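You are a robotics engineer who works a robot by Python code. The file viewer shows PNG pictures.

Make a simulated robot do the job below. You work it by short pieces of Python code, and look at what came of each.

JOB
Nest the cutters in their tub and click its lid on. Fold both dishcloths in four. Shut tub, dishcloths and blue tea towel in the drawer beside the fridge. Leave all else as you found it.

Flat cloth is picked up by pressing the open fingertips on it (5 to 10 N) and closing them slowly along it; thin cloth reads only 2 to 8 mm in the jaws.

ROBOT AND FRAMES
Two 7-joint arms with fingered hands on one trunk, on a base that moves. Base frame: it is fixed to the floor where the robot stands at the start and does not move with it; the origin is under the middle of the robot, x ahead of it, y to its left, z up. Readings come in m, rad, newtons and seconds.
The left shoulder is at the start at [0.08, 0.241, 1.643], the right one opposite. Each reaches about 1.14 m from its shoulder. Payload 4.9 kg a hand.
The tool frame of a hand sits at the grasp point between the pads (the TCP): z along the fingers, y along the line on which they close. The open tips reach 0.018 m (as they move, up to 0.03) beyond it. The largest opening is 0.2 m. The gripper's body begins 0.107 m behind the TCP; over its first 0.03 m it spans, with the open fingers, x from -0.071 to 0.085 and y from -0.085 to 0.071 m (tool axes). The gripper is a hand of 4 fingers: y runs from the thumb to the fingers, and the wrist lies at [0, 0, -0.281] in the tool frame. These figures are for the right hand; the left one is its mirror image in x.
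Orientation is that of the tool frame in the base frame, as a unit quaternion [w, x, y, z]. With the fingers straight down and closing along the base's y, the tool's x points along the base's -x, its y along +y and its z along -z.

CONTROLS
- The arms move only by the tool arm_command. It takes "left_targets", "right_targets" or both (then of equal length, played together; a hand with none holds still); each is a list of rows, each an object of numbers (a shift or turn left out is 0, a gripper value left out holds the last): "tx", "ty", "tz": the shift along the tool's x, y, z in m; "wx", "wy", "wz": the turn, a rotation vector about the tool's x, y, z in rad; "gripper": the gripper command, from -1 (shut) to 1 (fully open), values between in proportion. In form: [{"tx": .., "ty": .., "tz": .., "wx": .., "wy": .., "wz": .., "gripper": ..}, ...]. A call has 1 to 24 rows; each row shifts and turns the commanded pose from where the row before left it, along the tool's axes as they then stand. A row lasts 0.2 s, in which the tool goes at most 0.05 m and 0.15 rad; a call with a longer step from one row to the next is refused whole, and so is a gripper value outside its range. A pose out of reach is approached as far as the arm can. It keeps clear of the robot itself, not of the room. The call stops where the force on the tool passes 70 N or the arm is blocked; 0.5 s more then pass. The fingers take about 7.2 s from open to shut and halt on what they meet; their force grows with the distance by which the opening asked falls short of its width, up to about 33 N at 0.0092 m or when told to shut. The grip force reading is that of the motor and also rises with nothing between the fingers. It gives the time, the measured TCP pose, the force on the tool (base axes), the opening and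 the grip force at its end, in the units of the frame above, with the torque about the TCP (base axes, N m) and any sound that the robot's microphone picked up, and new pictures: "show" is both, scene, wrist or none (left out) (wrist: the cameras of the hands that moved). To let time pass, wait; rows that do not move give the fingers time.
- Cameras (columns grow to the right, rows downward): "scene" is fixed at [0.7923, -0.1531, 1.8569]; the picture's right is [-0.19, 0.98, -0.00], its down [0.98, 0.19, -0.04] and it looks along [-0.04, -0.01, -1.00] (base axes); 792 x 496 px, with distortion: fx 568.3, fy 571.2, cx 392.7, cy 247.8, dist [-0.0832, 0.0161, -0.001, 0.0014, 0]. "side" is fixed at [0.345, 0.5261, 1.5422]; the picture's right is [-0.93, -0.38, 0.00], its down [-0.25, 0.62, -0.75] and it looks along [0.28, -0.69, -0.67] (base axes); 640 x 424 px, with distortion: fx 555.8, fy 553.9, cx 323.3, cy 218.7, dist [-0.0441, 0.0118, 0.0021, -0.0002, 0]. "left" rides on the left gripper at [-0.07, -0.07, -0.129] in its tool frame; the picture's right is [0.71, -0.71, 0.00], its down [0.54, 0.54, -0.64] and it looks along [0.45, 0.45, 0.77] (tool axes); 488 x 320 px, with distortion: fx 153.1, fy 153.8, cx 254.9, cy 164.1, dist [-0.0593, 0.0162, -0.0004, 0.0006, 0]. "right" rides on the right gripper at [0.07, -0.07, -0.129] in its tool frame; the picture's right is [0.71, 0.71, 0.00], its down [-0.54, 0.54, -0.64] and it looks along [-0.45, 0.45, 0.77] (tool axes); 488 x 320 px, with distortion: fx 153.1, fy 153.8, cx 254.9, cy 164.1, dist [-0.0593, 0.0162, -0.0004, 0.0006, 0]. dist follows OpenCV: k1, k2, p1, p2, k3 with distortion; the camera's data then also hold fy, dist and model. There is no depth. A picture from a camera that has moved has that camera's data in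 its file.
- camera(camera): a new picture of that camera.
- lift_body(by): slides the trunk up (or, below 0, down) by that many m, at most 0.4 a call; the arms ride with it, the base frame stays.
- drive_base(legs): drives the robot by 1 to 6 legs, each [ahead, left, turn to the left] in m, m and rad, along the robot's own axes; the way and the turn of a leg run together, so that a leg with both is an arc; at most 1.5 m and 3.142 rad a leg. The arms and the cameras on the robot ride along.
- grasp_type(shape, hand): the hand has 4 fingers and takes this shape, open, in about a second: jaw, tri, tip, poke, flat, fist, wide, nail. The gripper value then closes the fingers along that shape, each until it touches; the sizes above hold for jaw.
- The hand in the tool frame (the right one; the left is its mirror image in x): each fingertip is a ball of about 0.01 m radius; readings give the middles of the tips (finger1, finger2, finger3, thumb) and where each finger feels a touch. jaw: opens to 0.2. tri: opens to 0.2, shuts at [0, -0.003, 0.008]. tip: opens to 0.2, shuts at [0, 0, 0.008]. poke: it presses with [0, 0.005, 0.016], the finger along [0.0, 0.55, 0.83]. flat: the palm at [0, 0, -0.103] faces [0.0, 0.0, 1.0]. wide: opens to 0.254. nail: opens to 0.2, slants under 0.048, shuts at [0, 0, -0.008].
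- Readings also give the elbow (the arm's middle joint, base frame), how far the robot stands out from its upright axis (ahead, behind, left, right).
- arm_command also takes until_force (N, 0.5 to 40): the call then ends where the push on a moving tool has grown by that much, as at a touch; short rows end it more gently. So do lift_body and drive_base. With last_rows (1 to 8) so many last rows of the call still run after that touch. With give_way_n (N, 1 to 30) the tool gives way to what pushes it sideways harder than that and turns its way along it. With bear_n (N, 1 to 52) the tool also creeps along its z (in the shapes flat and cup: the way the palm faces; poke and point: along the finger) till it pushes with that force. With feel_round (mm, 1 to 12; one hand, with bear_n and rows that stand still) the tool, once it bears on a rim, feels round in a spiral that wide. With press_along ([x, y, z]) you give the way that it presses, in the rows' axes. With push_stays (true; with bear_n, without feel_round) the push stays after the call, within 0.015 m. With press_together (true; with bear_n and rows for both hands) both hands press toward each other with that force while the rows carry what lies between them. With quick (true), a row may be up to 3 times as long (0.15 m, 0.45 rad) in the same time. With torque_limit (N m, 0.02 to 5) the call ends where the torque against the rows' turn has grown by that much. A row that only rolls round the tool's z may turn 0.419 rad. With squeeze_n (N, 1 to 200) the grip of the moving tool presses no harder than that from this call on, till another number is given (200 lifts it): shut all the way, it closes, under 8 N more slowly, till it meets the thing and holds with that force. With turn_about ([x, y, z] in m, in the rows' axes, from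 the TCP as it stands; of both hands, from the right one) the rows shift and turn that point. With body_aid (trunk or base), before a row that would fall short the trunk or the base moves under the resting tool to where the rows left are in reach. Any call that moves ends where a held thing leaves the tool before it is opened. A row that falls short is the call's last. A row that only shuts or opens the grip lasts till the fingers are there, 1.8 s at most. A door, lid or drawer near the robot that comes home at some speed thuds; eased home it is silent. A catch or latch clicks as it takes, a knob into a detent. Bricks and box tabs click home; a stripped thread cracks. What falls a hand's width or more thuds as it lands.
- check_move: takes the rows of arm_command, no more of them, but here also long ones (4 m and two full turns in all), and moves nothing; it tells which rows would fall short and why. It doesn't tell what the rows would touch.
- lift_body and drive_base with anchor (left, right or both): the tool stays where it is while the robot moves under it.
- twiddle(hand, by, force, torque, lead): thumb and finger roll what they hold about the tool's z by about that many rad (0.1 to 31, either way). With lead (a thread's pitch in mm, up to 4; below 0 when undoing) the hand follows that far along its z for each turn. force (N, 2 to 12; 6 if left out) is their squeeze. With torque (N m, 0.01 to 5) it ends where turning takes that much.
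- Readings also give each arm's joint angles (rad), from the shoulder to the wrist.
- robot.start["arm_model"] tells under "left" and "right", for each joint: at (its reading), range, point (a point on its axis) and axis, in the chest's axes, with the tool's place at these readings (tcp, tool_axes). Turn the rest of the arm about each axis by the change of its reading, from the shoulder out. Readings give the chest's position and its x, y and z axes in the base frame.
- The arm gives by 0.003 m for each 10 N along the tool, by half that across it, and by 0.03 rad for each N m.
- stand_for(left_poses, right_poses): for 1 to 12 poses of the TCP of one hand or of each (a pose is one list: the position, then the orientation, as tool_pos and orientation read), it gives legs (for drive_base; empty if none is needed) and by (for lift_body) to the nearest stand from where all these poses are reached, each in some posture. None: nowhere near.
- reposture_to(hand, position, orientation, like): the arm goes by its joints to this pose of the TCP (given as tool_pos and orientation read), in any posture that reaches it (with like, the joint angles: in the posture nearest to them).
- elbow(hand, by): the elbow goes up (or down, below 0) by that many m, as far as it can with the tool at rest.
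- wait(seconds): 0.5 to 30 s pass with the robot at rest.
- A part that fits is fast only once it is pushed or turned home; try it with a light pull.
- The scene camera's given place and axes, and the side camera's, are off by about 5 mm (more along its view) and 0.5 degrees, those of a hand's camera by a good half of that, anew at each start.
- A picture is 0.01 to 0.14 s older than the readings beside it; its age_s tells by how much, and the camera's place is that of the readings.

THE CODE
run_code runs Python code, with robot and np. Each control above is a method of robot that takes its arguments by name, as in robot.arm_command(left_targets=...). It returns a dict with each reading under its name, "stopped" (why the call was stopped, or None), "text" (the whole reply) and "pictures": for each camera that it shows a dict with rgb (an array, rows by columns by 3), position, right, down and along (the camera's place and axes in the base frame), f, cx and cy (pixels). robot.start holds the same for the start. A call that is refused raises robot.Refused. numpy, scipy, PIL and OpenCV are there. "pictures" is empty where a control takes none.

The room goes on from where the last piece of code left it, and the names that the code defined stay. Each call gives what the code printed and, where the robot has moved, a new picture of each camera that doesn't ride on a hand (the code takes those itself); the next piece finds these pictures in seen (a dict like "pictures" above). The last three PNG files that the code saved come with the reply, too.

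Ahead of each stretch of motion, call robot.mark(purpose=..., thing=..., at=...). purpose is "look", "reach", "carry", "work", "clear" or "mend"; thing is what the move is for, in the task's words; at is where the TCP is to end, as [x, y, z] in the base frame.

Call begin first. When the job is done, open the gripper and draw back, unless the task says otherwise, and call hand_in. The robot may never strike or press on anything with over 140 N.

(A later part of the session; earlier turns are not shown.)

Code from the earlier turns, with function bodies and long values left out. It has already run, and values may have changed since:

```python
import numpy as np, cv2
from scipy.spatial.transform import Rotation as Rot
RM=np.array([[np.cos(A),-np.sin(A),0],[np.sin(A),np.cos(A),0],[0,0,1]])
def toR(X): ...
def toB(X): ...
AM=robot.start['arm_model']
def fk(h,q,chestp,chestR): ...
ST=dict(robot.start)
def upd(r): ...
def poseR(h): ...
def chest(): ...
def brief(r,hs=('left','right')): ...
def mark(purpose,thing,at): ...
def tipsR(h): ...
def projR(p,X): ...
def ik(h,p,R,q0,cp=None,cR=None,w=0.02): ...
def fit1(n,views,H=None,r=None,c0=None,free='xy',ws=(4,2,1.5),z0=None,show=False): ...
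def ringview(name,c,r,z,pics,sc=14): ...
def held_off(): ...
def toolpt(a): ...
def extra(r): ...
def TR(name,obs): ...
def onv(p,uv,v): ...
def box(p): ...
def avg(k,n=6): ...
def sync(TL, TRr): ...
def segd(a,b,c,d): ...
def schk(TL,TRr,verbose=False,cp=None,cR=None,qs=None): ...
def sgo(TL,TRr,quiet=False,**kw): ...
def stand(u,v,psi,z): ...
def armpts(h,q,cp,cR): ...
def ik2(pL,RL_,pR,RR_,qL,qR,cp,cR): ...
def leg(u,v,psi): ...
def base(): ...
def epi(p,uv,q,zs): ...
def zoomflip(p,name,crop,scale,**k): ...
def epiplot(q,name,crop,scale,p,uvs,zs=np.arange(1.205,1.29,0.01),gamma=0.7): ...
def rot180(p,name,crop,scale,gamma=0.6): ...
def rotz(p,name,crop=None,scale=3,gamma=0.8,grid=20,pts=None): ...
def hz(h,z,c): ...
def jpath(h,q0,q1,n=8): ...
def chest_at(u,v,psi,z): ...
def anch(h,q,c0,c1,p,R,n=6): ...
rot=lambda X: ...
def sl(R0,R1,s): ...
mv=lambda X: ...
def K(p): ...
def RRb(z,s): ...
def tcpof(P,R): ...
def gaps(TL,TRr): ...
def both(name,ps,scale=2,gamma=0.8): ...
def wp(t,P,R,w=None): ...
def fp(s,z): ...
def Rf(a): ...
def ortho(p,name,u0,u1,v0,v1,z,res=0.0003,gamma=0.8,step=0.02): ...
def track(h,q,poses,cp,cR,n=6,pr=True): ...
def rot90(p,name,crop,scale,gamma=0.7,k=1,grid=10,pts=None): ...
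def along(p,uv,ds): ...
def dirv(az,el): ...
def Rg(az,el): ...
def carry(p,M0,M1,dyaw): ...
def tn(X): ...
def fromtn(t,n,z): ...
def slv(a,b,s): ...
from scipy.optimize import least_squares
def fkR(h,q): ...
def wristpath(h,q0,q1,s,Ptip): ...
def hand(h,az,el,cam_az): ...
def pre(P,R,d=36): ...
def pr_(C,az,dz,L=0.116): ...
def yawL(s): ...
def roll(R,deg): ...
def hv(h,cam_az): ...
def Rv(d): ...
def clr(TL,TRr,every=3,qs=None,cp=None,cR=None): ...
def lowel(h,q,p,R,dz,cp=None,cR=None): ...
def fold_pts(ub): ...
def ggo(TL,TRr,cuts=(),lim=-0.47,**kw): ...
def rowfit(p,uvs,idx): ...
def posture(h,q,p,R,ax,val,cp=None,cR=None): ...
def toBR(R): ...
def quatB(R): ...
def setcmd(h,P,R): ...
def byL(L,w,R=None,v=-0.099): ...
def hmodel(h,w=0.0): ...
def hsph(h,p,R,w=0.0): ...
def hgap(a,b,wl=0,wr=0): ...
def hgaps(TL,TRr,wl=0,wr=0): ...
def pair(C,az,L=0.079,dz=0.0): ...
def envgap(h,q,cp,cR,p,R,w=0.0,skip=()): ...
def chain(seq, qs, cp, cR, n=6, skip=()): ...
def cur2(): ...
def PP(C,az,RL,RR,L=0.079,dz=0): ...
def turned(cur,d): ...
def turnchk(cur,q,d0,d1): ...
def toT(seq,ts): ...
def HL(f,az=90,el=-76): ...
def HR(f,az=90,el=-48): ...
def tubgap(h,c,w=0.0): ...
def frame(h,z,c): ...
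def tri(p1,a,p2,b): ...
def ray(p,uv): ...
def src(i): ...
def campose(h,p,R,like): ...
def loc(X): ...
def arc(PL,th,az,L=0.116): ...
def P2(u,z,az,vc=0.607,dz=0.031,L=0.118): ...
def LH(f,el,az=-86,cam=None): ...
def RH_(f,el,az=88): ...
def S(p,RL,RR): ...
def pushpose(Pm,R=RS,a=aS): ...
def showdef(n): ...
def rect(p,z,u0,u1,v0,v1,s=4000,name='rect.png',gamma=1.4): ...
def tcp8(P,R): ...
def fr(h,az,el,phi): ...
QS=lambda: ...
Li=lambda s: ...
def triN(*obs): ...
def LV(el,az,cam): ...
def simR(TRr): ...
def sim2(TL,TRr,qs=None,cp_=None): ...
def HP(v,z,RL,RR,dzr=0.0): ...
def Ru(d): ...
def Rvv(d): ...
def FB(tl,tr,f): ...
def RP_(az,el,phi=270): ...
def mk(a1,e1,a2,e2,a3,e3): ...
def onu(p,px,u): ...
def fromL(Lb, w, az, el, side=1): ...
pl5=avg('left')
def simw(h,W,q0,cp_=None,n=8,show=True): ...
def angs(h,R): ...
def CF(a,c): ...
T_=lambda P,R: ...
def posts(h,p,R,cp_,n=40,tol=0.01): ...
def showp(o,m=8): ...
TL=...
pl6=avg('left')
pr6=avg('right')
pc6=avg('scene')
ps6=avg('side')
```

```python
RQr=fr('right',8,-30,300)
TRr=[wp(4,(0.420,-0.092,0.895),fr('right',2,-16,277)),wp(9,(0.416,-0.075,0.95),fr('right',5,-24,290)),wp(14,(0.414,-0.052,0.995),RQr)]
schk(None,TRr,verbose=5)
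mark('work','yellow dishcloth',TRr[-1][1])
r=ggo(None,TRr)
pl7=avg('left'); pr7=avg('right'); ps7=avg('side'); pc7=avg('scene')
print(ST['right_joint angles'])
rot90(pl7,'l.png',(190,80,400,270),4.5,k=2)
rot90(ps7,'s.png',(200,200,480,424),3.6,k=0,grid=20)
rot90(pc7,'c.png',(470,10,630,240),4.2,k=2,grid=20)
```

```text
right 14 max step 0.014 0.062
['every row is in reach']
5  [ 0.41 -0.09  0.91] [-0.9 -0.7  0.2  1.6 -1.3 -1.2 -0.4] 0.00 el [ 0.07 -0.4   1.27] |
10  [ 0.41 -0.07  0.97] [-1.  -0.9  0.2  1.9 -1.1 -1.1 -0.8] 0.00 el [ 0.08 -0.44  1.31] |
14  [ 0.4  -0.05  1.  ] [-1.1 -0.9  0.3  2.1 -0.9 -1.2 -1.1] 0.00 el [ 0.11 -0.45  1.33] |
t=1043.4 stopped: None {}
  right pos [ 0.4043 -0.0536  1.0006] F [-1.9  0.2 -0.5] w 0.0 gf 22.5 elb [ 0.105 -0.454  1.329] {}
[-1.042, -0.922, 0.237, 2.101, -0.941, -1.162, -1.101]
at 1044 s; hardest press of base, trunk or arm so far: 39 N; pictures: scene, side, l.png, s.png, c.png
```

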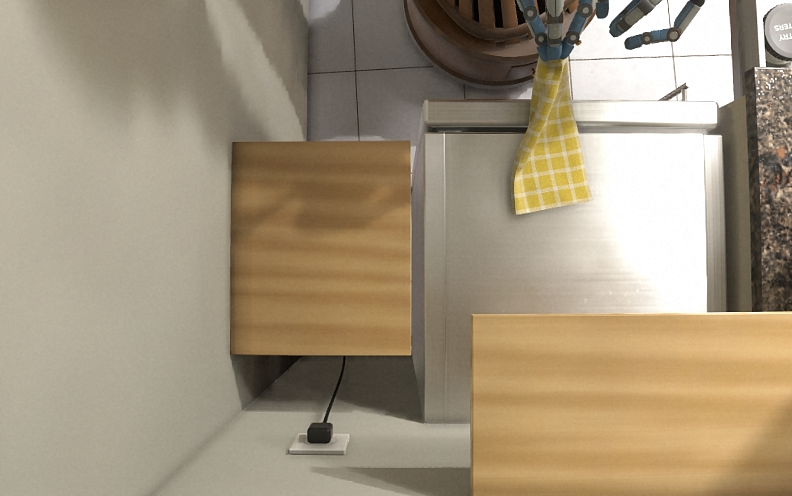

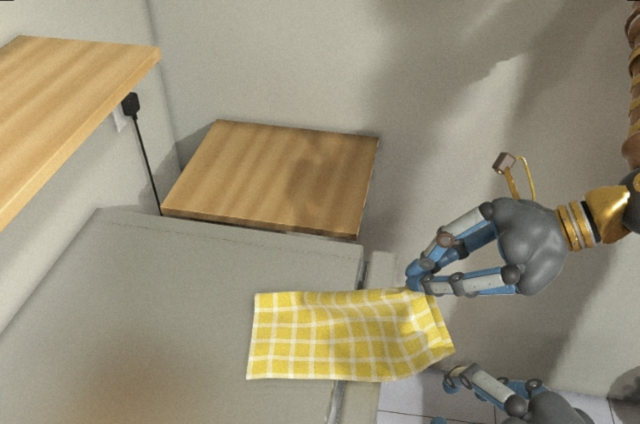

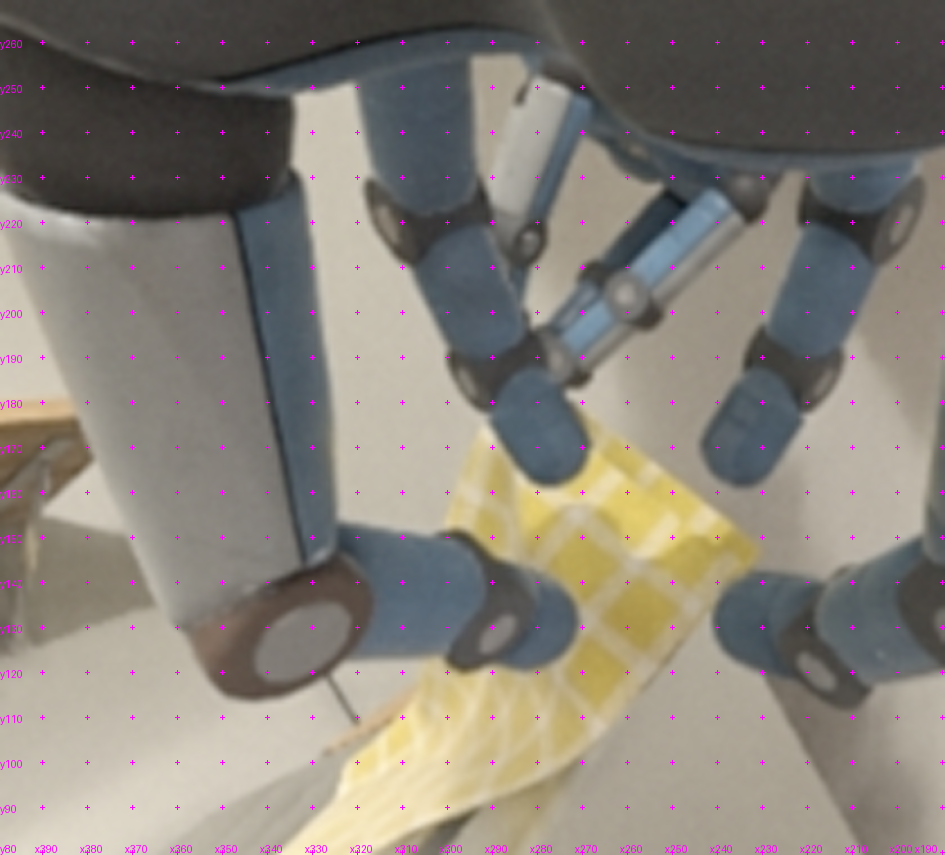

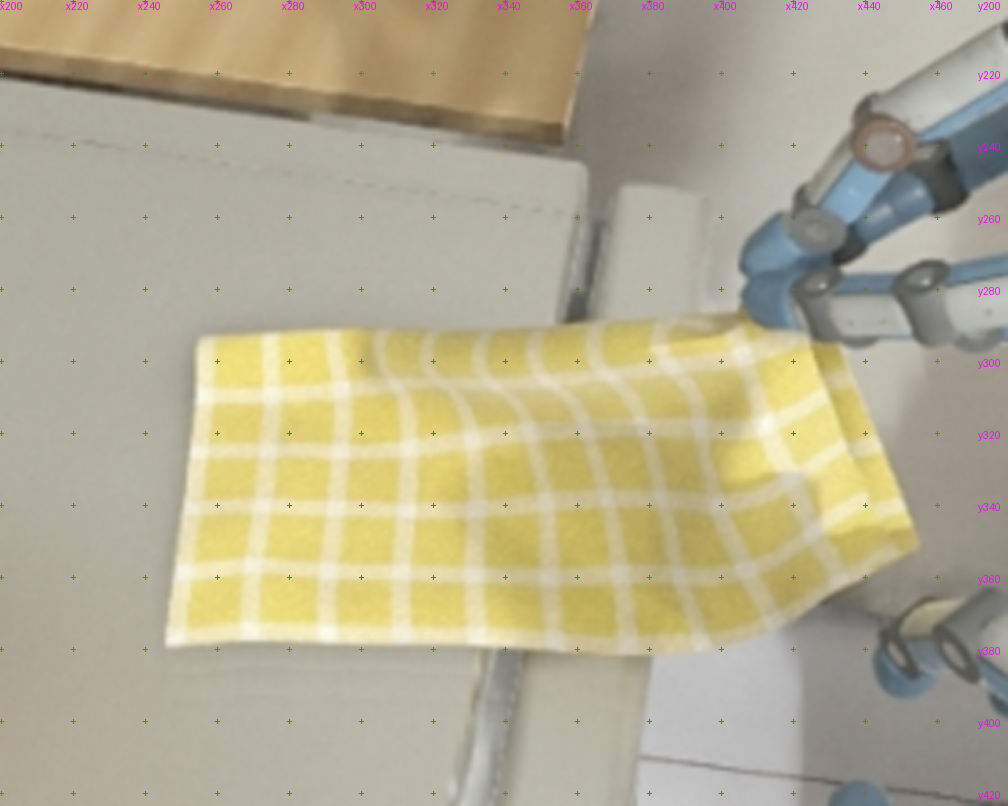

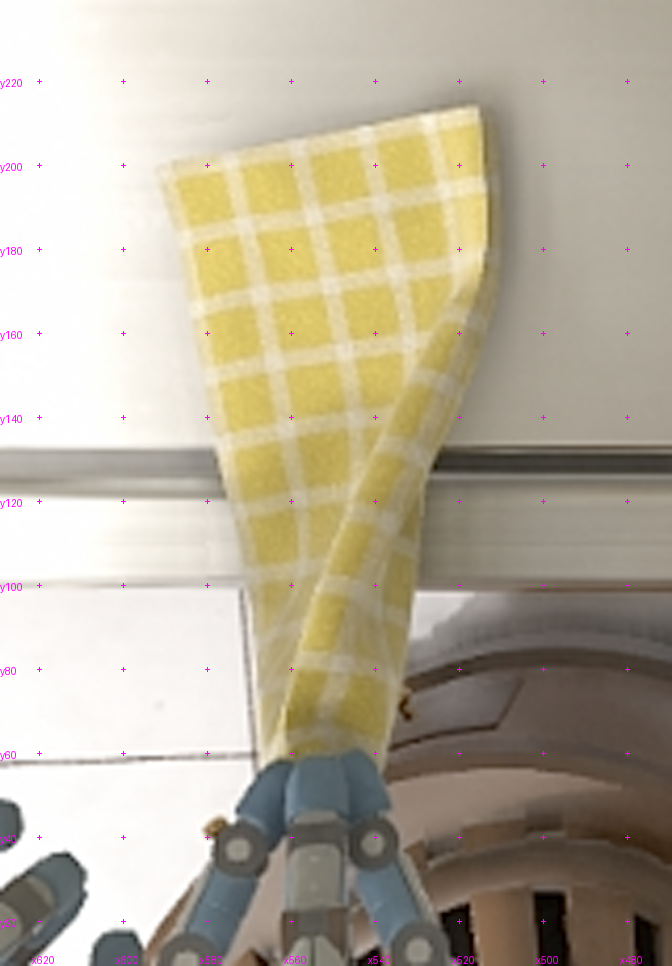

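```python
rot90(pl7,'l.png',(222,115,282,185),13,k=2,grid=5,gamma=1.3)
rot90(avg('side',12),'s.png',(400,280,470,385),9.5,k=0,grid=5,gamma=1.5)
rot90(pr7,'r.png',(150,60,400,300),4,k=3,grid=20)
print(triN((pl7,(230.5,147)),(ps7,(454.8,352))))
print(projR(pr7,np.array([triN((pl7,(230.5,147)),(ps7,(454.8,352)))[0]])))
```

```text
(array([ 0.3429, -0.03  ,  0.879 ]), [0.0003, 0.0003])
[[320.9986 203.1182]]
at 1044 s; hardest press of base, trunk or arm so far: 39 N; pictures: l.png, s.png, r.png
```

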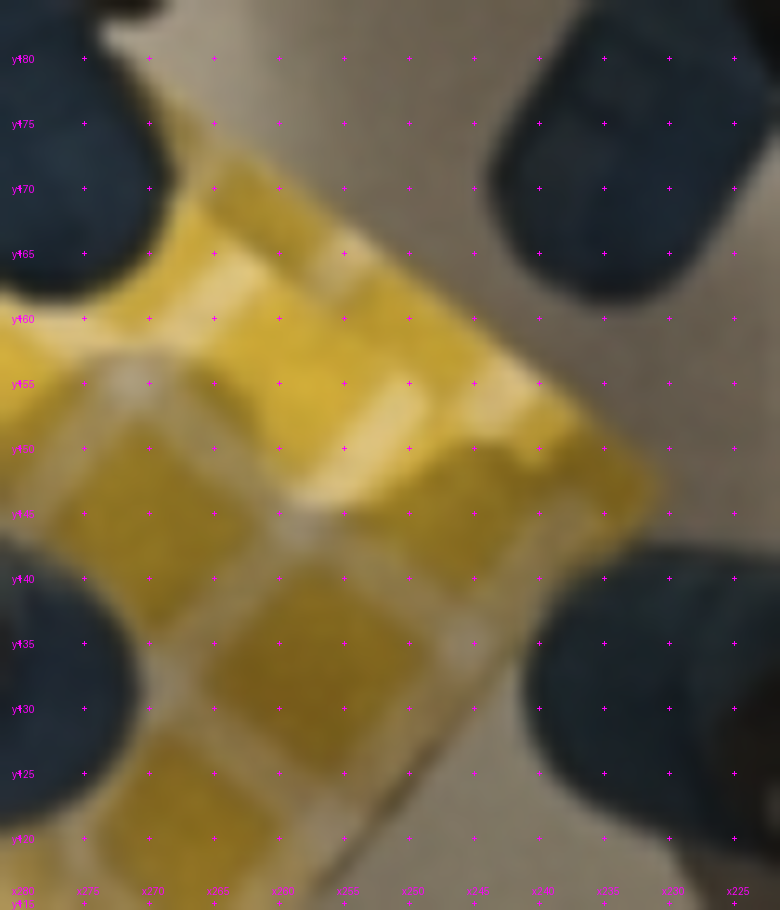

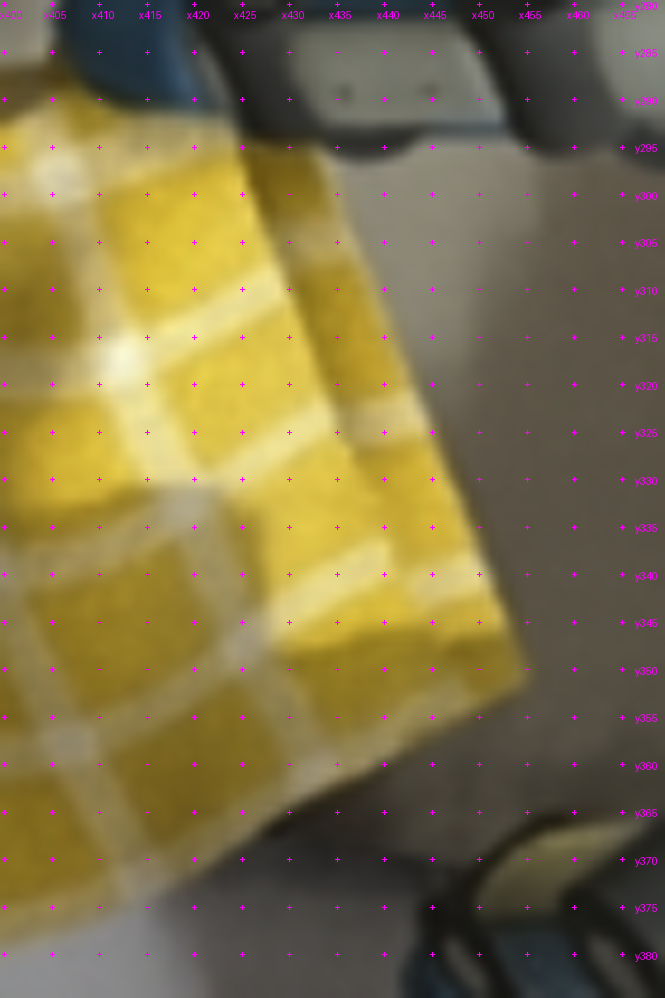

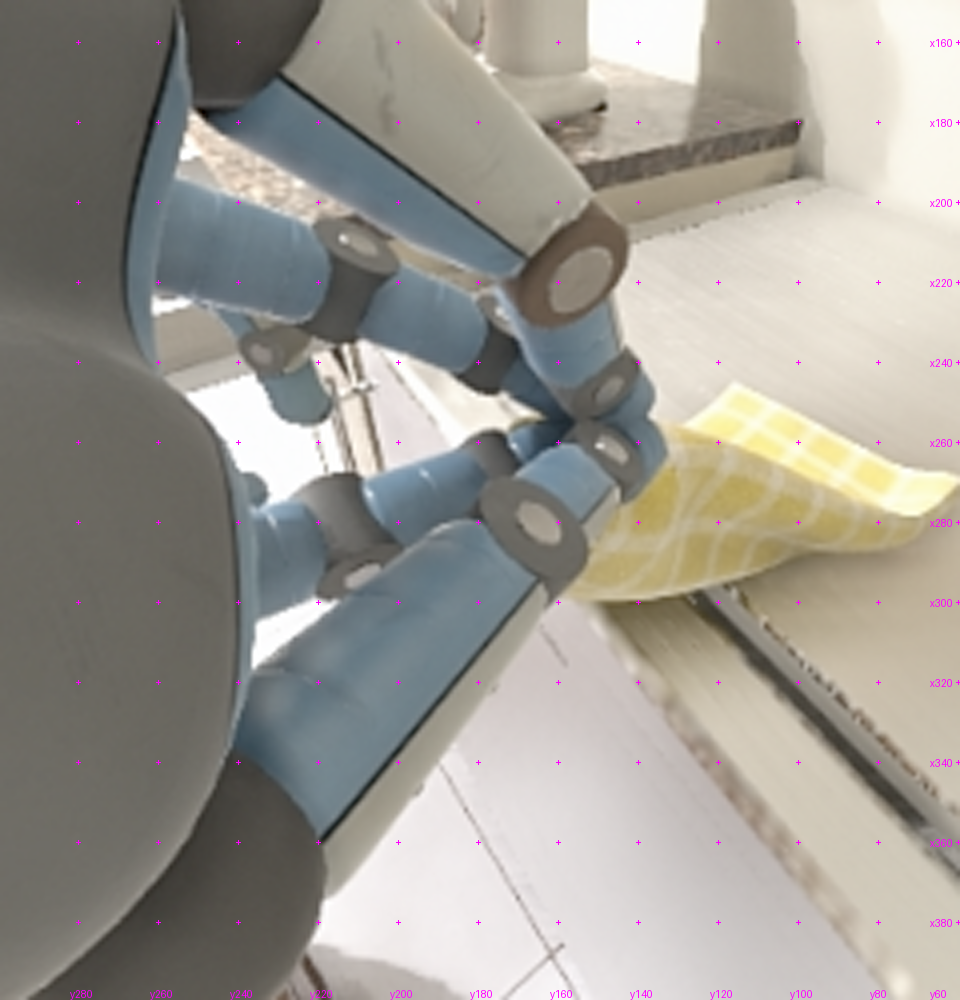

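```python
F_={'B':((236.5,142.5),(448.5,354.5)),'r1c1':((258,143.5),(425,347.5)),'r1c0':((245.5,134.5),(431,361)),'r1c2':((271,155),(419,331.5)),'r2c1':((269,132),(407,358)),'r2c0':((256.5,120.5),(414,372.5)),'r0c1':((249.5,155.5),(440.5,338)),'r0c2':((262,164),(434,323)),'bot c1':((243,156.5),(450.5,339.5)),'bot c2':((255,166),(444,323.5)),'C':((230.5,147),(455,351.5))}
G_={k:triN((pl7,a),(ps7,b)) for k,(a,b) in F_.items()}
for k,v in G_.items(): print(k,v)
X=np.array([G_[k][0] for k in ('B','r1c1','r1c0','r0c1','r2c1','r2c0')]); U_,S_,Vt=np.linalg.svd(X-X.mean(0)); print(Vt[2],S_)
a_=G_['r2c0'][0]-G_['B'][0]; c_=G_['r0c2'][0]-G_['B'][0]
print(a_/np.linalg.norm(a_),c_/np.linalg.norm(c_), tipsR('right').mean(0))
```

```text
B (array([ 0.3531, -0.0233,  0.8786]), [0.002, 0.002])
r1c1 (array([ 0.3864, -0.0156,  0.8979]), [0.0004, 0.0004])
r1c0 (array([ 0.3738, -0.0125,  0.8739]), [0.0006, 0.0006])
r1c2 (array([ 0.3987, -0.0186,  0.9271]), [0.0006, 0.0006])
r2c1 (array([0.4084, 0.0009, 0.8907]), [0.0002, 0.0002])
r2c0 (array([0.3958, 0.0053, 0.8648]), [0.0002, 0.0002])
r0c1 (array([ 0.3665, -0.0285,  0.9083]), [0.0005, 0.0005])
r0c2 (array([ 0.38  , -0.0322,  0.9334]), [0.0004, 0.0004])
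bot c1 (array([ 0.3539, -0.0305,  0.9047]), [0.0011, 0.0011])
bot c2 (array([ 0.3668, -0.0361,  0.9303]), [0.001, 0.001])
C (array([ 0.3429, -0.0308,  0.879 ]), [0.0005, 0.0005])
[-0.4411  0.8278  0.3466] [0.0537 0.0366 0.002 ]
[ 0.8024  0.5375 -0.2593] [ 0.436  -0.1443  0.8883] [ 0.4143 -0.0515  0.9945]
at 1044 s; hardest press of base, trunk or arm so far: 39 N; pictures: none, as the robot has not moved
```

```python
a_=np.array([0.80,0.54,-0.26]); c_=np.array([0.436,-0.144,0.888]); n_=np.array([-0.44,0.83,0.35])
PQ=np.array([0.374,-0.016,0.887]); RQ=fr('left',0,-3,67)
Ppre=PQ-0.075*(0.6*a_+0.5*c_+0.4*RQ[:,2])/np.linalg.norm(0.6*a_+0.5*c_+0.4*RQ[:,2])
print(Ppre)
for nm,P in (('pre',Ppre),('Q',PQ)):
    print(nm); showp(posts('left',tcp8(P,RQ),RQ,np.array(chest()[0]),n=60))
def fkR(h,q):
    a,b,J=fk(h,np.array(q),*chest()); return toR(a),RM.T@b,toR(J)
print(fkR('left',ST['left_joint angles'])[0],poseR('left')[0])
print('shoulder',fkR('left',ST['left_joint angles'])[2].round(3))
```

```text
[ 0.3029 -0.0323  0.8697]
pre
    [ 1.01 -0.18 -2.27  0.7  -2.33 -0.98 -0.28] [-0.18  0.16  1.2 ]
    [ 0.8  -0.29 -1.7   0.7  -2.76 -0.9  -0.14] [-0.2   0.13  1.2 ]
    [ 0.85 -0.48 -1.21  0.7   2.82 -0.89  0.11] [-0.2   0.07  1.23]
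    [ 1.07 -0.66 -0.77  0.7   2.08 -1.04  0.33] [-0.16  0.02  1.26]
    [ 1.87 -0.77  0.36  0.7   0.39 -1.58  0.14] [-0.    0.08  1.28]
    [ 1.54 -0.8  -0.08  0.7   1.04 -1.41  0.33] [-0.05  0.03  1.29]
    [ 0.96 -0.19 -2.17  0.7   0.76  0.96  2.88] [-0.18  0.16  1.2 ]
    [ 0.79 -0.29 -1.69  0.7   0.37  0.9   3.  ] [-0.2   0.13  1.2 ]
    [ 0.87 -0.49 -1.17  0.7  -0.39  0.9  -3.  ] [-0.19  0.07  1.23]
    [ 1.04 -0.63 -0.83  0.7  -0.96  1.01 -2.83] [-0.17  0.03  1.25]
    [ 1.23 -0.73 -0.52  0.7  -1.45  1.17 -2.76] [-0.12  0.01  1.27]
    [-1.53  0.13 -0.01  0.7  -2.   -1.07 -0.35] [-0.15  0.19  1.19]
    [-0.72  0.31 -1.49  0.7  -1.31 -1.32 -0.37] [-0.08  0.21  1.21]
    [-0.82  0.52 -2.02  0.7  -0.71 -1.51 -0.25] [-0.02  0.19  1.23]
    [-1.44  0.13 -0.13  0.7   1.18  1.08  2.78] [-0.15  0.19  1.19]
    [-1.87  0.14  0.46  0.7   0.99  1.02  2.82] [-0.17  0.18  1.19]
    [-1.18  0.15 -0.51  0.7   1.29  1.12  2.77] [-0.14  0.2   1.19]
    [-0.9   0.19 -0.96  0.7   1.48  1.18  2.75] [-0.12  0.21  1.2 ]
Q
    [ 1.16 -0.27 -2.09  0.68 -2.69 -0.83 -0.16] [-0.15  0.14  1.21]
    [ 1.16 -0.6  -1.05  0.68  2.26 -0.91  0.3 ] [-0.13  0.04  1.25]
    [ 1.31 -0.71 -0.75  0.68  1.8  -1.04  0.39] [-0.1   0.02  1.27]
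    [ 1.87 -0.84  0.16  0.68  0.56 -1.45  0.21] [0.02 0.08 1.3 ]
    [ 1.23 -0.25 -2.23  0.68  0.56  0.84  2.94] [-0.15  0.15  1.2 ]
    [ 1.07 -0.47 -1.39  0.68 -0.36  0.82 -3.  ] [-0.15  0.08  1.23]
    [ 1.22 -0.66 -0.91  0.68 -1.09  0.96 -2.79] [-0.12  0.03  1.26]
    [ 1.42 -0.77 -0.55  0.68 -1.63  1.14 -2.75] [-0.07  0.02  1.29]
    [-0.97  0.22 -0.66  0.68 -1.85 -1.02 -0.37] [-0.1  0.2  1.2]
    [-0.69  0.33 -1.32  0.68 -1.45 -1.17 -0.38] [-0.06  0.22  1.21]
    [-0.68  0.48 -1.78  0.68 -1.02 -1.32 -0.32] [-0.02  0.21  1.23]
    [-1.87  0.69  2.33  0.68  1.89 -1.01  0.38] [-0.1   0.03  1.27]
    [-0.94  0.73 -2.44  0.68 -0.2  -1.5  -0.07] [0.04 0.16 1.28]
    [-1.75  0.76  2.55  0.68  1.58 -1.12  0.4 ] [-0.07  0.02  1.28]
    [-1.01  0.76 -2.57  0.68 -0.02 -1.51 -0.  ] [0.04 0.14 1.28]
    [-1.4   0.19  0.04  0.68  1.    0.93  2.82] [-0.13  0.18  1.2 ]
    [-1.07  0.2  -0.48  0.68  1.21  1.    2.78] [-0.11  0.2   1.2 ]
    [-0.77  0.27 -1.06  0.68  1.51  1.1   2.76] [-0.08  0.21  1.21]
    [-1.87  0.69  2.33  0.68 -1.25  1.01 -2.77] [-0.1   0.03  1.27]
[0.3301 0.0846 0.9236] [0.3338 0.0857 0.9215]
shoulder [[-0.217  0.267  1.741]
 [-0.217  0.267  1.631]
 [-0.226  0.299  1.501]
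 [-0.209  0.362  1.192]
 [-0.088  0.336  1.13 ]
 [ 0.177  0.26   1.081]
 [ 0.215  0.216  1.042]]
at 1044 s; hardest press of base, trunk or arm so far: 39 N; pictures: none, as the robot has not moved
```

```python
q0=np.array(ST['left_joint angles'])
Ppre=np.array([0.300,-0.028,0.874])
qg,e,el=ik('left',tcp8(Ppre,RQ),RQ,np.array([-0.8,0.24,-1.2,0.7,-1.45,-1.25,-0.37]),*chest()); print(qg.round(2),e,el.round(2))
for s in np.linspace(0,1,11):
    p,R,J=fkR('left',q0+(qg-q0)*s); print(round(s,1),p.round(3),angs('left',R),'gap %.3f'%hgap((p,R),poseR('right'),0.05,0),J[3].round(2))
print('tool-space')
W=[poseR('left'),(np.array([0.31,0.03,0.895]),fr('left',-25,-20,105)),(tcp8(Ppre,RQ),RQ),(tcp8(PQ,RQ),RQ)]
simw('left',W,q0,n=10)
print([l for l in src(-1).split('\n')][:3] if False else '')
```

```text
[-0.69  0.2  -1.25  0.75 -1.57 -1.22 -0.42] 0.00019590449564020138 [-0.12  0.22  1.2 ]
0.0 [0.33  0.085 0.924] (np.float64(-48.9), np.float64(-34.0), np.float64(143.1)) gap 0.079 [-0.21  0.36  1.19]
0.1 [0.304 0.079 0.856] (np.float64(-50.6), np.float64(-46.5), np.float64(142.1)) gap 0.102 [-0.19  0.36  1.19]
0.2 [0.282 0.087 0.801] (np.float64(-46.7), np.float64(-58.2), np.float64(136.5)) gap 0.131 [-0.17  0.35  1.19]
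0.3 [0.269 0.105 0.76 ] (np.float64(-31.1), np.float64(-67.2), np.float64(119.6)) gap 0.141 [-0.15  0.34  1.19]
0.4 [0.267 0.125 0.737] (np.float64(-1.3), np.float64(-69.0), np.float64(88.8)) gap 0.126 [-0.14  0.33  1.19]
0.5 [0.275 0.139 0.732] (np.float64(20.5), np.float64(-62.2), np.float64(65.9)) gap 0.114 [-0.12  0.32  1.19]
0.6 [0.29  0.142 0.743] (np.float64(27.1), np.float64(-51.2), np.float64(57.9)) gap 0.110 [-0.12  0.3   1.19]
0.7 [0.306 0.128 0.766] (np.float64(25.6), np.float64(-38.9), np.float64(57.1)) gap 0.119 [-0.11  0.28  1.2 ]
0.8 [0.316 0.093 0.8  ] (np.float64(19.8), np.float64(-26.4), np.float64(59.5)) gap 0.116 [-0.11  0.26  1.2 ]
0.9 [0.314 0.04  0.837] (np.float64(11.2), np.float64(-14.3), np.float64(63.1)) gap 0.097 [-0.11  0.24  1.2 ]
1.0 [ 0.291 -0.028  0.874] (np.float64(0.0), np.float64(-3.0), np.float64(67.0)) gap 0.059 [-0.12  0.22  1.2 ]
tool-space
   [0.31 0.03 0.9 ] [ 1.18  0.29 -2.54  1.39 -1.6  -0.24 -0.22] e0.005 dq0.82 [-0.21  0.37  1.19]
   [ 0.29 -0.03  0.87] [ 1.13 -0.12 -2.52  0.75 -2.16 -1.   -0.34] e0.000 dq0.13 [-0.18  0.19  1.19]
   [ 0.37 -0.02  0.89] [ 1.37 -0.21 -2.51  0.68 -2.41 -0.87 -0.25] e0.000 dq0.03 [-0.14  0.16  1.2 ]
at 1044 s; hardest press of base, trunk or arm so far: 39 N; pictures: none, as the robot has not moved
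```

```python
def elbsim(h,p,R,q,dz,cp_=None,side=None):
    c=(cp_ if cp_ is not None else chest()[0],chest()[1]); q=np.array(q,float); lim=np.array(AM[h]['range'])
    z0=toR(fk(h,q,*c)[2][3])[2]
    for s in np.linspace(0,1,13)[1:]:
        qq=q.copy()
        def f(x):
            a,b,J=fk(h,x,*c); return np.r_[(a-toB(p))*10,Rot.from_matrix(b.T@RM@R).as_rotvec()*3,(J[3][2]-(z0+dz*s))*5,0.01*(x-qq)]
        q=least_squares(f,np.clip(q,lim[:,0]+.01,lim[:,1]-.01),bounds=(lim[:,0],lim[:,1])).x
    return q,toR(fk(h,q,*c)[2][3])
for dz in (0.03,0.06,0.10,0.14):
    qe,E=elbsim('left',*poseR('left'),q0,dz); print('dz',dz,qe.round(2),E.round(2))
    for mid in (fr('left',-25,-20,105),fr('left',-25,-8,105)):
        W=[poseR('left'),(np.array([0.31,0.03,0.895]),mid),(tcp8(Ppre,RQ),RQ),(tcp8(PQ,RQ),RQ)]
        simw('left',W,qe,n=10); print()
```

```text
dz 0.03 [ 0.85  0.46 -2.07  1.52  1.06 -0.44 -2.2 ] [-0.16  0.44  1.22]
   [0.31 0.03 0.9 ] [ 1.18  0.29 -2.54  1.39 -1.6  -0.24 -0.22] e0.005 dq0.82 [-0.21  0.37  1.19]
   [ 0.29 -0.03  0.87] [ 1.13 -0.12 -2.52  0.75 -2.16 -1.   -0.34] e0.000 dq0.13 [-0.18  0.19  1.19]
   [ 0.37 -0.02  0.89] [ 1.37 -0.21 -2.51  0.68 -2.41 -0.87 -0.25] e0.000 dq0.03 [-0.14  0.16  1.2 ]

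   [0.31 0.03 0.9 ] [ 1.22  0.22 -2.54  1.19  0.6   0.46 -2.48] e0.000 dq0.11 [-0.21  0.34  1.19]
   [ 0.29 -0.03  0.87] [ 0.8  -0.49 -1.15  0.75 -0.35  0.87 -3.  ] e0.214 dq1.51 [-0.21  0.07  1.23]
   [ 0.37 -0.02  0.89] [ 1.08 -0.49 -1.34  0.68 -0.44  0.82 -2.97] e0.000 dq0.03 [-0.15  0.07  1.23]

dz 0.06 [ 0.69  0.61 -2.12  1.52  1.   -0.29 -1.94] [-0.12  0.49  1.25]
   [0.31 0.03 0.9 ] [ 1.18  0.29 -2.54  1.39 -1.6  -0.24 -0.22] e0.005 dq0.78 [-0.21  0.37  1.19]
   [ 0.29 -0.03  0.87] [ 1.13 -0.12 -2.52  0.75 -2.16 -1.   -0.34] e0.000 dq0.13 [-0.18  0.19  1.19]
   [ 0.37 -0.02  0.89] [ 1.37 -0.21 -2.51  0.68 -2.41 -0.87 -0.25] e0.000 dq0.03 [-0.14  0.16  1.2 ]

   [0.31 0.03 0.9 ] [ 1.27  0.21 -2.57  1.19  0.56  0.45 -2.45] e0.000 dq0.12 [-0.21  0.33  1.19]
   [ 0.29 -0.03  0.87] [ 0.8  -0.49 -1.15  0.75 -0.35  0.87 -3.  ] e0.214 dq1.51 [-0.21  0.07  1.23]
   [ 0.37 -0.02  0.89] [ 1.08 -0.49 -1.34  0.68 -0.44  0.82 -2.97] e0.000 dq0.03 [-0.15  0.07  1.23]

dz 0.1 [ 0.52  0.77 -2.21  1.52  0.48 -0.14 -1.22] [-0.06  0.52  1.29]
   [0.31 0.03 0.9 ] [ 1.18  0.29 -2.54  1.39 -1.6  -0.24 -0.22] e0.003 dq0.76 [-0.21  0.37  1.19]
   [ 0.29 -0.03  0.87] [ 1.13 -0.12 -2.52  0.75 -2.16 -1.   -0.34] e0.000 dq0.13 [-0.18  0.19  1.19]
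   [ 0.37 -0.02  0.89] [ 1.37 -0.21 -2.51  0.68 -2.41 -0.87 -0.25] e0.000 dq0.03 [-0.14  0.16  1.2 ]

   [0.31 0.03 0.9 ] [ 1.27  0.21 -2.57  1.19  0.56  0.45 -2.45] e0.002 dq0.38 [-0.21  0.33  1.19]
   [ 0.29 -0.03  0.87] [ 0.8  -0.49 -1.15  0.75 -0.35  0.87 -3.  ] e0.214 dq1.51 [-0.21  0.07  1.23]
   [ 0.37 -0.02  0.89] [ 1.08 -0.49 -1.34  0.68 -0.44  0.82 -2.97] e0.000 dq0.03 [-0.15  0.07  1.23]

dz 0.14 [ 0.37  0.9  -2.3   1.52 -0.67 -0.16  0.13] [-0.01  0.53  1.33]
   [0.31 0.03 0.9 ] [ 0.39  0.58 -2.36  1.39 -1.22 -0.69 -0.06] e0.000 dq0.06 [-0.07  0.44  1.24]
   [ 0.29 -0.03  0.87] [-0.63  0.28 -1.51  0.75 -1.37 -1.3  -0.41] e0.000 dq0.30 [-0.09  0.22  1.2 ]
   [ 0.37 -0.02  0.89] [-0.67  0.37 -1.47  0.68 -1.33 -1.22 -0.37] e0.000 dq0.01 [-0.05  0.22  1.22]

   [0.31 0.03 0.9 ] [ 0.47  0.44 -2.33  1.19 -1.77 -0.75  0.33] e0.000 dq0.18 [-0.11  0.4   1.22]
   [ 0.29 -0.03  0.87] [ 0.84 -0.17 -2.06  0.75 -2.35 -0.95 -0.29] e0.000 dq0.15 [-0.19  0.17  1.19]
   [ 0.37 -0.02  0.89] [ 1.19 -0.26 -2.15  0.68 -2.64 -0.83 -0.18] e0.000 dq0.04 [-0.15  0.14  1.2 ]
at 1044 s; hardest press of base, trunk or arm so far: 39 N; pictures: none, as the robot has not moved
```

```python
qe,E=elbsim('left',*poseR('left'),q0,0.16); print(qe.round(2),E.round(2))
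Rm_=fr('left',-25,-22,105)
W=[poseR('left'),(np.array([0.305,0.03,0.895]),Rm_),(tcp8(Ppre,RQ),RQ),(tcp8(PQ,RQ),RQ)]
simw('left',W,qe,n=10)
print([round(hgap(w,poseR('right'),0.066,0),3) for w in W])
mark('reach','yellow dishcloth',tcp8(Ppre,RQ))
r=upd(robot.elbow(hand='left',by=0.16)); brief(r,['left']); print(ST['left_joint angles'])
TL=[(7,np.array([0.305,0.03,0.895]),Rm_,0.066),(14,tcp8(Ppre,RQ),RQ,0.066)]
schk(TL,None,verbose=2)
```

```text
[ 0.3   0.96 -2.35  1.52 -0.91 -0.23  0.47] [0.02 0.53 1.35]
   [0.3  0.03 0.9 ] [ 0.13  0.75 -2.44  1.43 -0.99 -0.9   0.03] e0.000 dq0.09 [0.01 0.44 1.28]
   [ 0.29 -0.03  0.87] [-0.66  0.4  -1.8   0.75 -1.07 -1.42 -0.36] e0.000 dq0.20 [-0.05  0.22  1.22]
   [ 0.37 -0.02  0.89] [-0.68  0.47 -1.76  0.68 -1.04 -1.32 -0.33] e0.000 dq0.01 [-0.02  0.21  1.23]
[0.074, 0.041, 0.057, 0.038]
t=1047.2 stopped: None {}
  left pos [0.334  0.0861 0.9215] F [ 0.  -0.5  0.4] w 0.0496 gf 0.0 elb [-0.043  0.528  1.308] {}
[0.473, 0.82, -2.25, 1.532, -0.038, -0.124, -0.627]
left 14 max step 0.013 0.149
['every row is in reach']
2  [0.33 0.08 0.92] [ 0.5  0.7 -2.2  1.5 -0.1 -0.2 -0.7] 0.00 el [-0.07  0.51  1.28] |
4  [0.32 0.06 0.91] [ 0.8  0.5 -2.3  1.5 -0.4 -0.2 -0.8] 0.00 el [-0.15  0.46  1.23] |
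6  [0.31 0.04 0.9 ] [ 1.3  0.3 -2.6  1.5 -0.9 -0.1 -0.9] 0.00 el [-0.23  0.37  1.19] |
8  [0.3  0.02 0.89] [ 1.1  0.3 -2.6  1.4 -1.5 -0.4 -0.4] 0.00 el [-0.21  0.36  1.19] |
10  [ 0.3  -0.    0.88] [ 1.   0.2 -2.6  1.2 -1.7 -0.7 -0.4] 0.00 el [-0.2   0.31  1.19] |
12  [ 0.29 -0.02  0.88] [ 1.  -0.  -2.5  0.9 -2.  -0.9 -0.4] 0.00 el [-0.19  0.23  1.19] |
14  [ 0.29 -0.03  0.87] [ 1.1 -0.1 -2.5  0.7 -2.2 -1.  -0.3] 0.00 el [-0.18  0.18  1.19] |
at 1047 s; hardest press of base, trunk or arm so far: 39 N; pictures: scene, side
```

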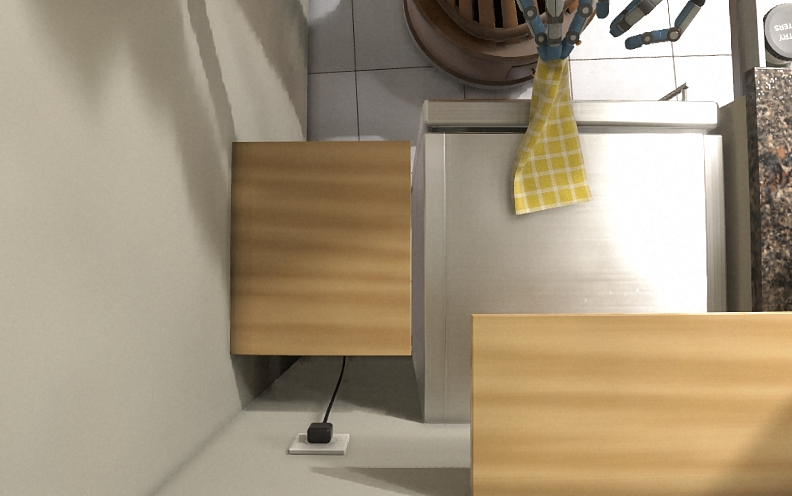

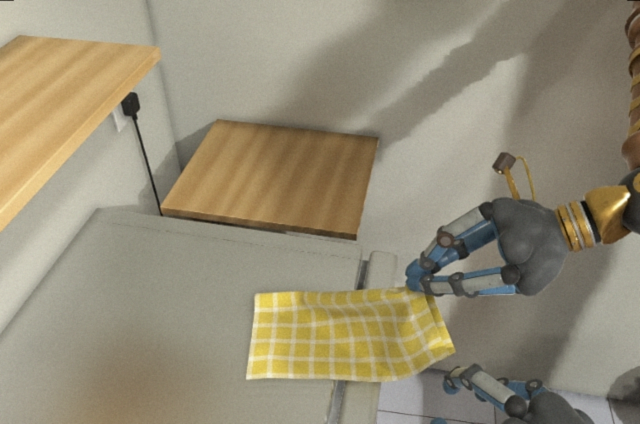

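```python
q0=np.array(ST['left_joint angles'])
qg,e,el=ik('left',tcp8(Ppre,RQ),RQ,np.array([-0.6,0.42,-1.85,0.75,-1.07,-1.42,-0.36]),*chest())
for s in np.linspace(0,1,6):
    p,R,J=fkR('left',q0+(qg-q0)*s); print(round(s,1),p.round(3),angs('left',R),'gap %.3f'%hgap((p,R),poseR('right'),0.066,0),J[3].round(2))
for mid1,mid2 in [(fr('left',-42,-22,128),fr('left',-22,-12,97)),(fr('left',-45,-20,130),fr('left',-26,-10,100))]:
    TL=[(4,np.array([0.325,0.07,0.915]),mid1,0.066),(9,np.array([0.305,0.03,0.893]),mid2,0.066),(15,tcp8(Ppre,RQ),RQ,0.066)]
    schk(TL,None,verbose=2); print(hgaps(TL,None,0.066,0))
```

```text
0.0 [0.331 0.086 0.923] (np.float64(-48.8), np.float64(-34.1), np.float64(143.2)) gap 0.073 [-0.04  0.53  1.31]
0.2 [0.364 0.063 0.862] (np.float64(-35.2), np.float64(-41.4), np.float64(123.5)) gap 0.074 [-0.01  0.46  1.29]
0.4 [0.383 0.041 0.829] (np.float64(-18.1), np.float64(-40.6), np.float64(101.7)) gap 0.057 [0.01 0.39 1.27]
0.6 [0.38  0.019 0.824] (np.float64(-5.2), np.float64(-32.1), np.float64(84.3)) gap 0.048 [0.01 0.32 1.25]
0.8 [ 0.35  -0.004  0.841] (np.float64(0.5), np.float64(-18.8), np.float64(73.4)) gap 0.065 [-0.01  0.26  1.23]
1.0 [ 0.291 -0.028  0.874] (np.float64(-0.0), np.float64(-3.0), np.float64(67.0)) gap 0.057 [-0.05  0.22  1.22]
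left 15 max step 0.014 0.136
['every row is in reach']
2  [0.33 0.08 0.92] [ 0.6  0.7 -2.2  1.5 -0.2 -0.1 -0.7] 0.00 el [-0.09  0.51  1.27] |
4  [0.32 0.07 0.92] [ 0.8  0.5 -2.2  1.4 -0.3  0.1 -0.9] 0.00 el [-0.16  0.46  1.23] |
6  [0.32 0.06 0.91] [ 1.2  0.3 -2.4  1.4 -0.5  0.1 -1.2] 0.00 el [-0.22  0.38  1.2 ] |
8  [0.31 0.04 0.9 ] [ 1.3  0.3 -2.6  1.3  0.8  0.3 -2.7] 0.00 el [-0.22  0.36  1.19] |
10  [0.3  0.02 0.89] [ 1.2  0.2 -2.6  1.2  0.9  0.5 -3. ] 0.11 el [-0.2   0.32  1.19] |
12  [ 0.3  -0.01  0.88] [ 0.2 -0.3 -1.1  1.   0.3  0.6 -3. ] 0.00 el [-0.25  0.17  1.19] |
14  [ 0.29 -0.02  0.88] [ 0.7 -0.5 -1.2  0.8 -0.2  0.8 -3. ] 0.00 el [-0.22  0.08  1.22] |
15  [ 0.29 -0.03  0.87] [ 0.8 -0.5 -1.1  0.7 -0.4  0.9 -3. ] 0.00 el [-0.21  0.07  1.23] |
[0.073, 0.071, 0.069, 0.069, 0.07, 0.064, 0.056, 0.05, 0.046, 0.043, 0.046, 0.056, 0.064, 0.059, 0.057]
left 15 max step 0.014 0.154
['every row is in reach']
2  [0.33 0.08 0.92] [ 0.6  0.7 -2.2  1.5 -0.2 -0.  -0.7] 0.00 el [-0.09  0.51  1.27] |
4  [0.32 0.07 0.92] [ 0.8  0.5 -2.2  1.4 -0.3  0.2 -0.9] 0.00 el [-0.15  0.46  1.23] |
6  [0.32 0.06 0.91] [ 1.1  0.3 -2.3  1.3 -0.4  0.2 -1.2] 0.00 el [-0.2  0.4  1.2] |
8  [0.31 0.04 0.9 ] [ 1.3  0.2 -2.6  1.3  0.2  0.3 -2.1] 0.00 el [-0.22  0.35  1.19] |
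10  [0.3  0.02 0.89] [ 1.2  0.2 -2.6  1.2  0.9  0.5 -2.9] 0.00 el [-0.21  0.33  1.19] |
12  [ 0.3  -0.01  0.88] [ 0.1 -0.2 -1.1  1.   0.3  0.6 -3. ] 0.00 el [-0.25  0.18  1.19] |
14  [ 0.29 -0.02  0.88] [ 0.7 -0.4 -1.2  0.8 -0.2  0.8 -3. ] 0.00 el [-0.22  0.08  1.22] |
15  [ 0.29 -0.03  0.87] [ 0.8 -0.5 -1.1  0.7 -0.4  0.9 -3. ] 0.00 el [-0.21  0.07  1.23] |
[0.073, 0.071, 0.071, 0.071, 0.071, 0.066, 0.06, 0.054, 0.05, 0.046, 0.047, 0.055, 0.064, 0.059, 0.057]
at 1047 s; hardest press of base, trunk or arm so far: 39 N; pictures: scene, side
```

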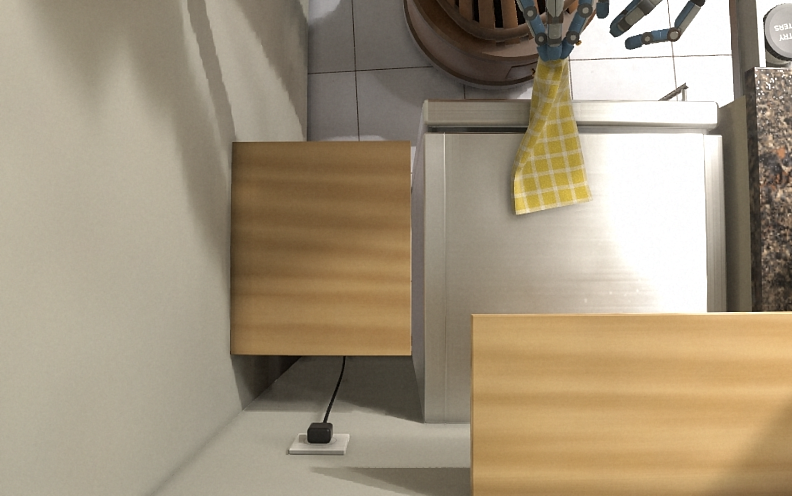

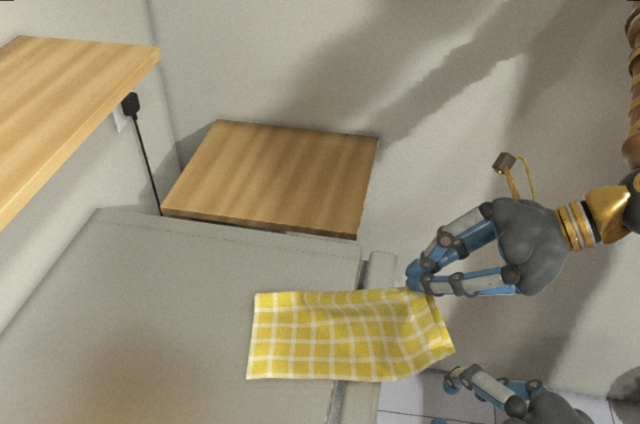

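```python
TL=[(4,np.array([0.325,0.075,0.905]),fr('left',-33,-40,122),0.066),(8,np.array([0.308,0.05,0.885]),fr('left',-14,-36,97),0.066),(12,np.array([0.295,0.01,0.875]),fr('left',-3,-21,78),0.066),(17,tcp8(Ppre,RQ),RQ,0.066)]
schk(TL,None,verbose=2); print(hgaps(TL,None,0.066,0))
```

```text
left 17 max step 0.012 0.104
['every row is in reach']
2  [0.33 0.08 0.92] [ 0.5  0.8 -2.2  1.6 -0.1 -0.3 -0.7] 0.00 el [-0.05  0.52  1.3 ] |
4  [0.32 0.08 0.9 ] [ 0.5  0.7 -2.3  1.6 -0.2 -0.5 -0.7] 0.00 el [-0.06  0.5   1.28] |
6  [0.32 0.06 0.89] [ 0.5  0.6 -2.3  1.6 -0.4 -0.7 -0.8] 0.00 el [-0.08  0.47  1.25] |
8  [0.31 0.05 0.88] [ 0.5  0.5 -2.3  1.5 -0.6 -0.8 -0.8] 0.00 el [-0.09  0.43  1.23] |
10  [0.3  0.03 0.88] [ 0.4  0.4 -2.3  1.4 -0.9 -0.9 -0.7] 0.00 el [-0.11  0.39  1.21] |
12  [0.3  0.01 0.88] [ 0.3  0.3 -2.2  1.3 -1.1 -1.  -0.7] 0.00 el [-0.12  0.34  1.2 ] |
14  [ 0.29 -0.01  0.87] [ 0.   0.2 -1.9  1.  -1.4 -1.1 -0.6] 0.00 el [-0.13  0.28  1.19] |
16  [ 0.29 -0.03  0.87] [-0.5  0.3 -1.6  0.8 -1.4 -1.3 -0.4] 0.00 el [-0.09  0.23  1.2 ] |
17  [ 0.29 -0.03  0.87] [-0.6  0.3 -1.5  0.7 -1.3 -1.3 -0.4] 0.00 el [-0.09  0.22  1.2 ] |
[0.073, 0.07, 0.066, 0.063, 0.064, 0.06, 0.052, 0.046, 0.043, 0.043, 0.047, 0.051, 0.057, 0.065, 0.062, 0.058, 0.057]
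at 1047 s; hardest press of base, trunk or arm so far: 39 N; pictures: scene, side
```

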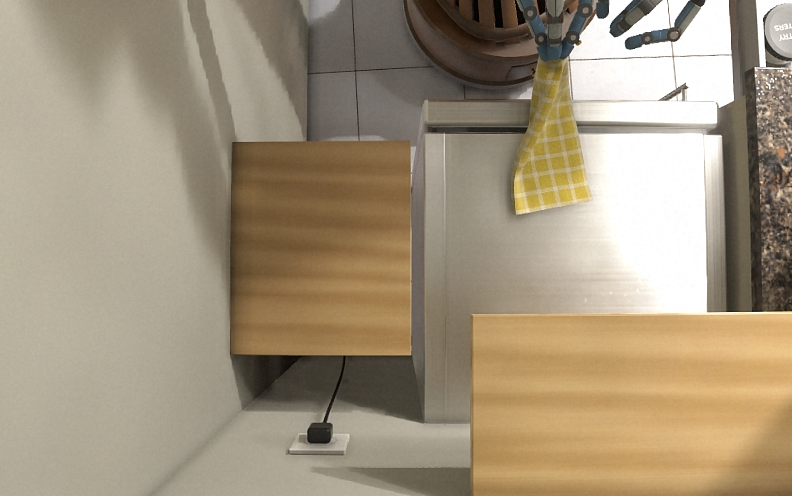

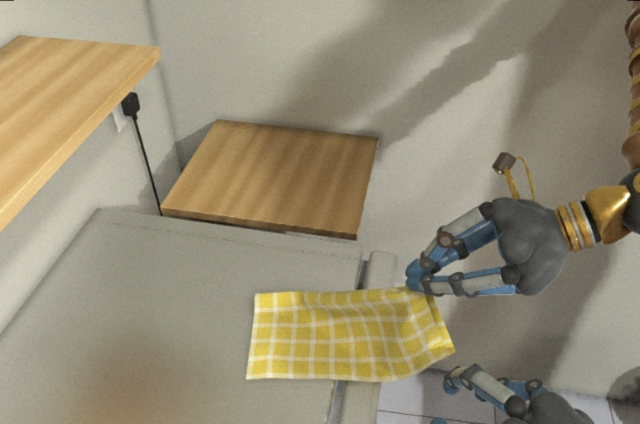

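```python
r=ggo(TL,None); print(ST['left_joint angles']); print(tipsR('left'))
pl8=avg('left'); ps8=avg('side')
pts=projR(pl8,np.array([G_['B'][0],G_['C'][0],PQ])); print(pts)
rot90(pl8,'l.png',(180,50,340,220),5.5,k=1,pts=pts)
rot90(ps8,'s.png',(360,260,560,424),5,k=0,grid=20)
```

```text
t=1051.8 stopped: None {}
  left pos [ 0.2911 -0.0282  0.8747] F [ 1.4  0.  -0.2] w 0.0654 gf 0.1 elb [-0.197  0.165  1.195] {}
[0.723, -0.188, -1.887, 0.77, -2.426, -0.925, -0.272]
[[ 0.2974  0.0113  0.8585]
 [ 0.2973 -0.0444  0.8362]
 [ 0.3006 -0.0681  0.89  ]
 [ 0.3015 -0.0119  0.9132]]
[[259.5588 123.3458]
 [261.7433 131.7842]
 [263.6687 109.9026]]
at 1052 s; hardest press of base, trunk or arm so far: 39 N; pictures: scene, side, l.png, s.png
```

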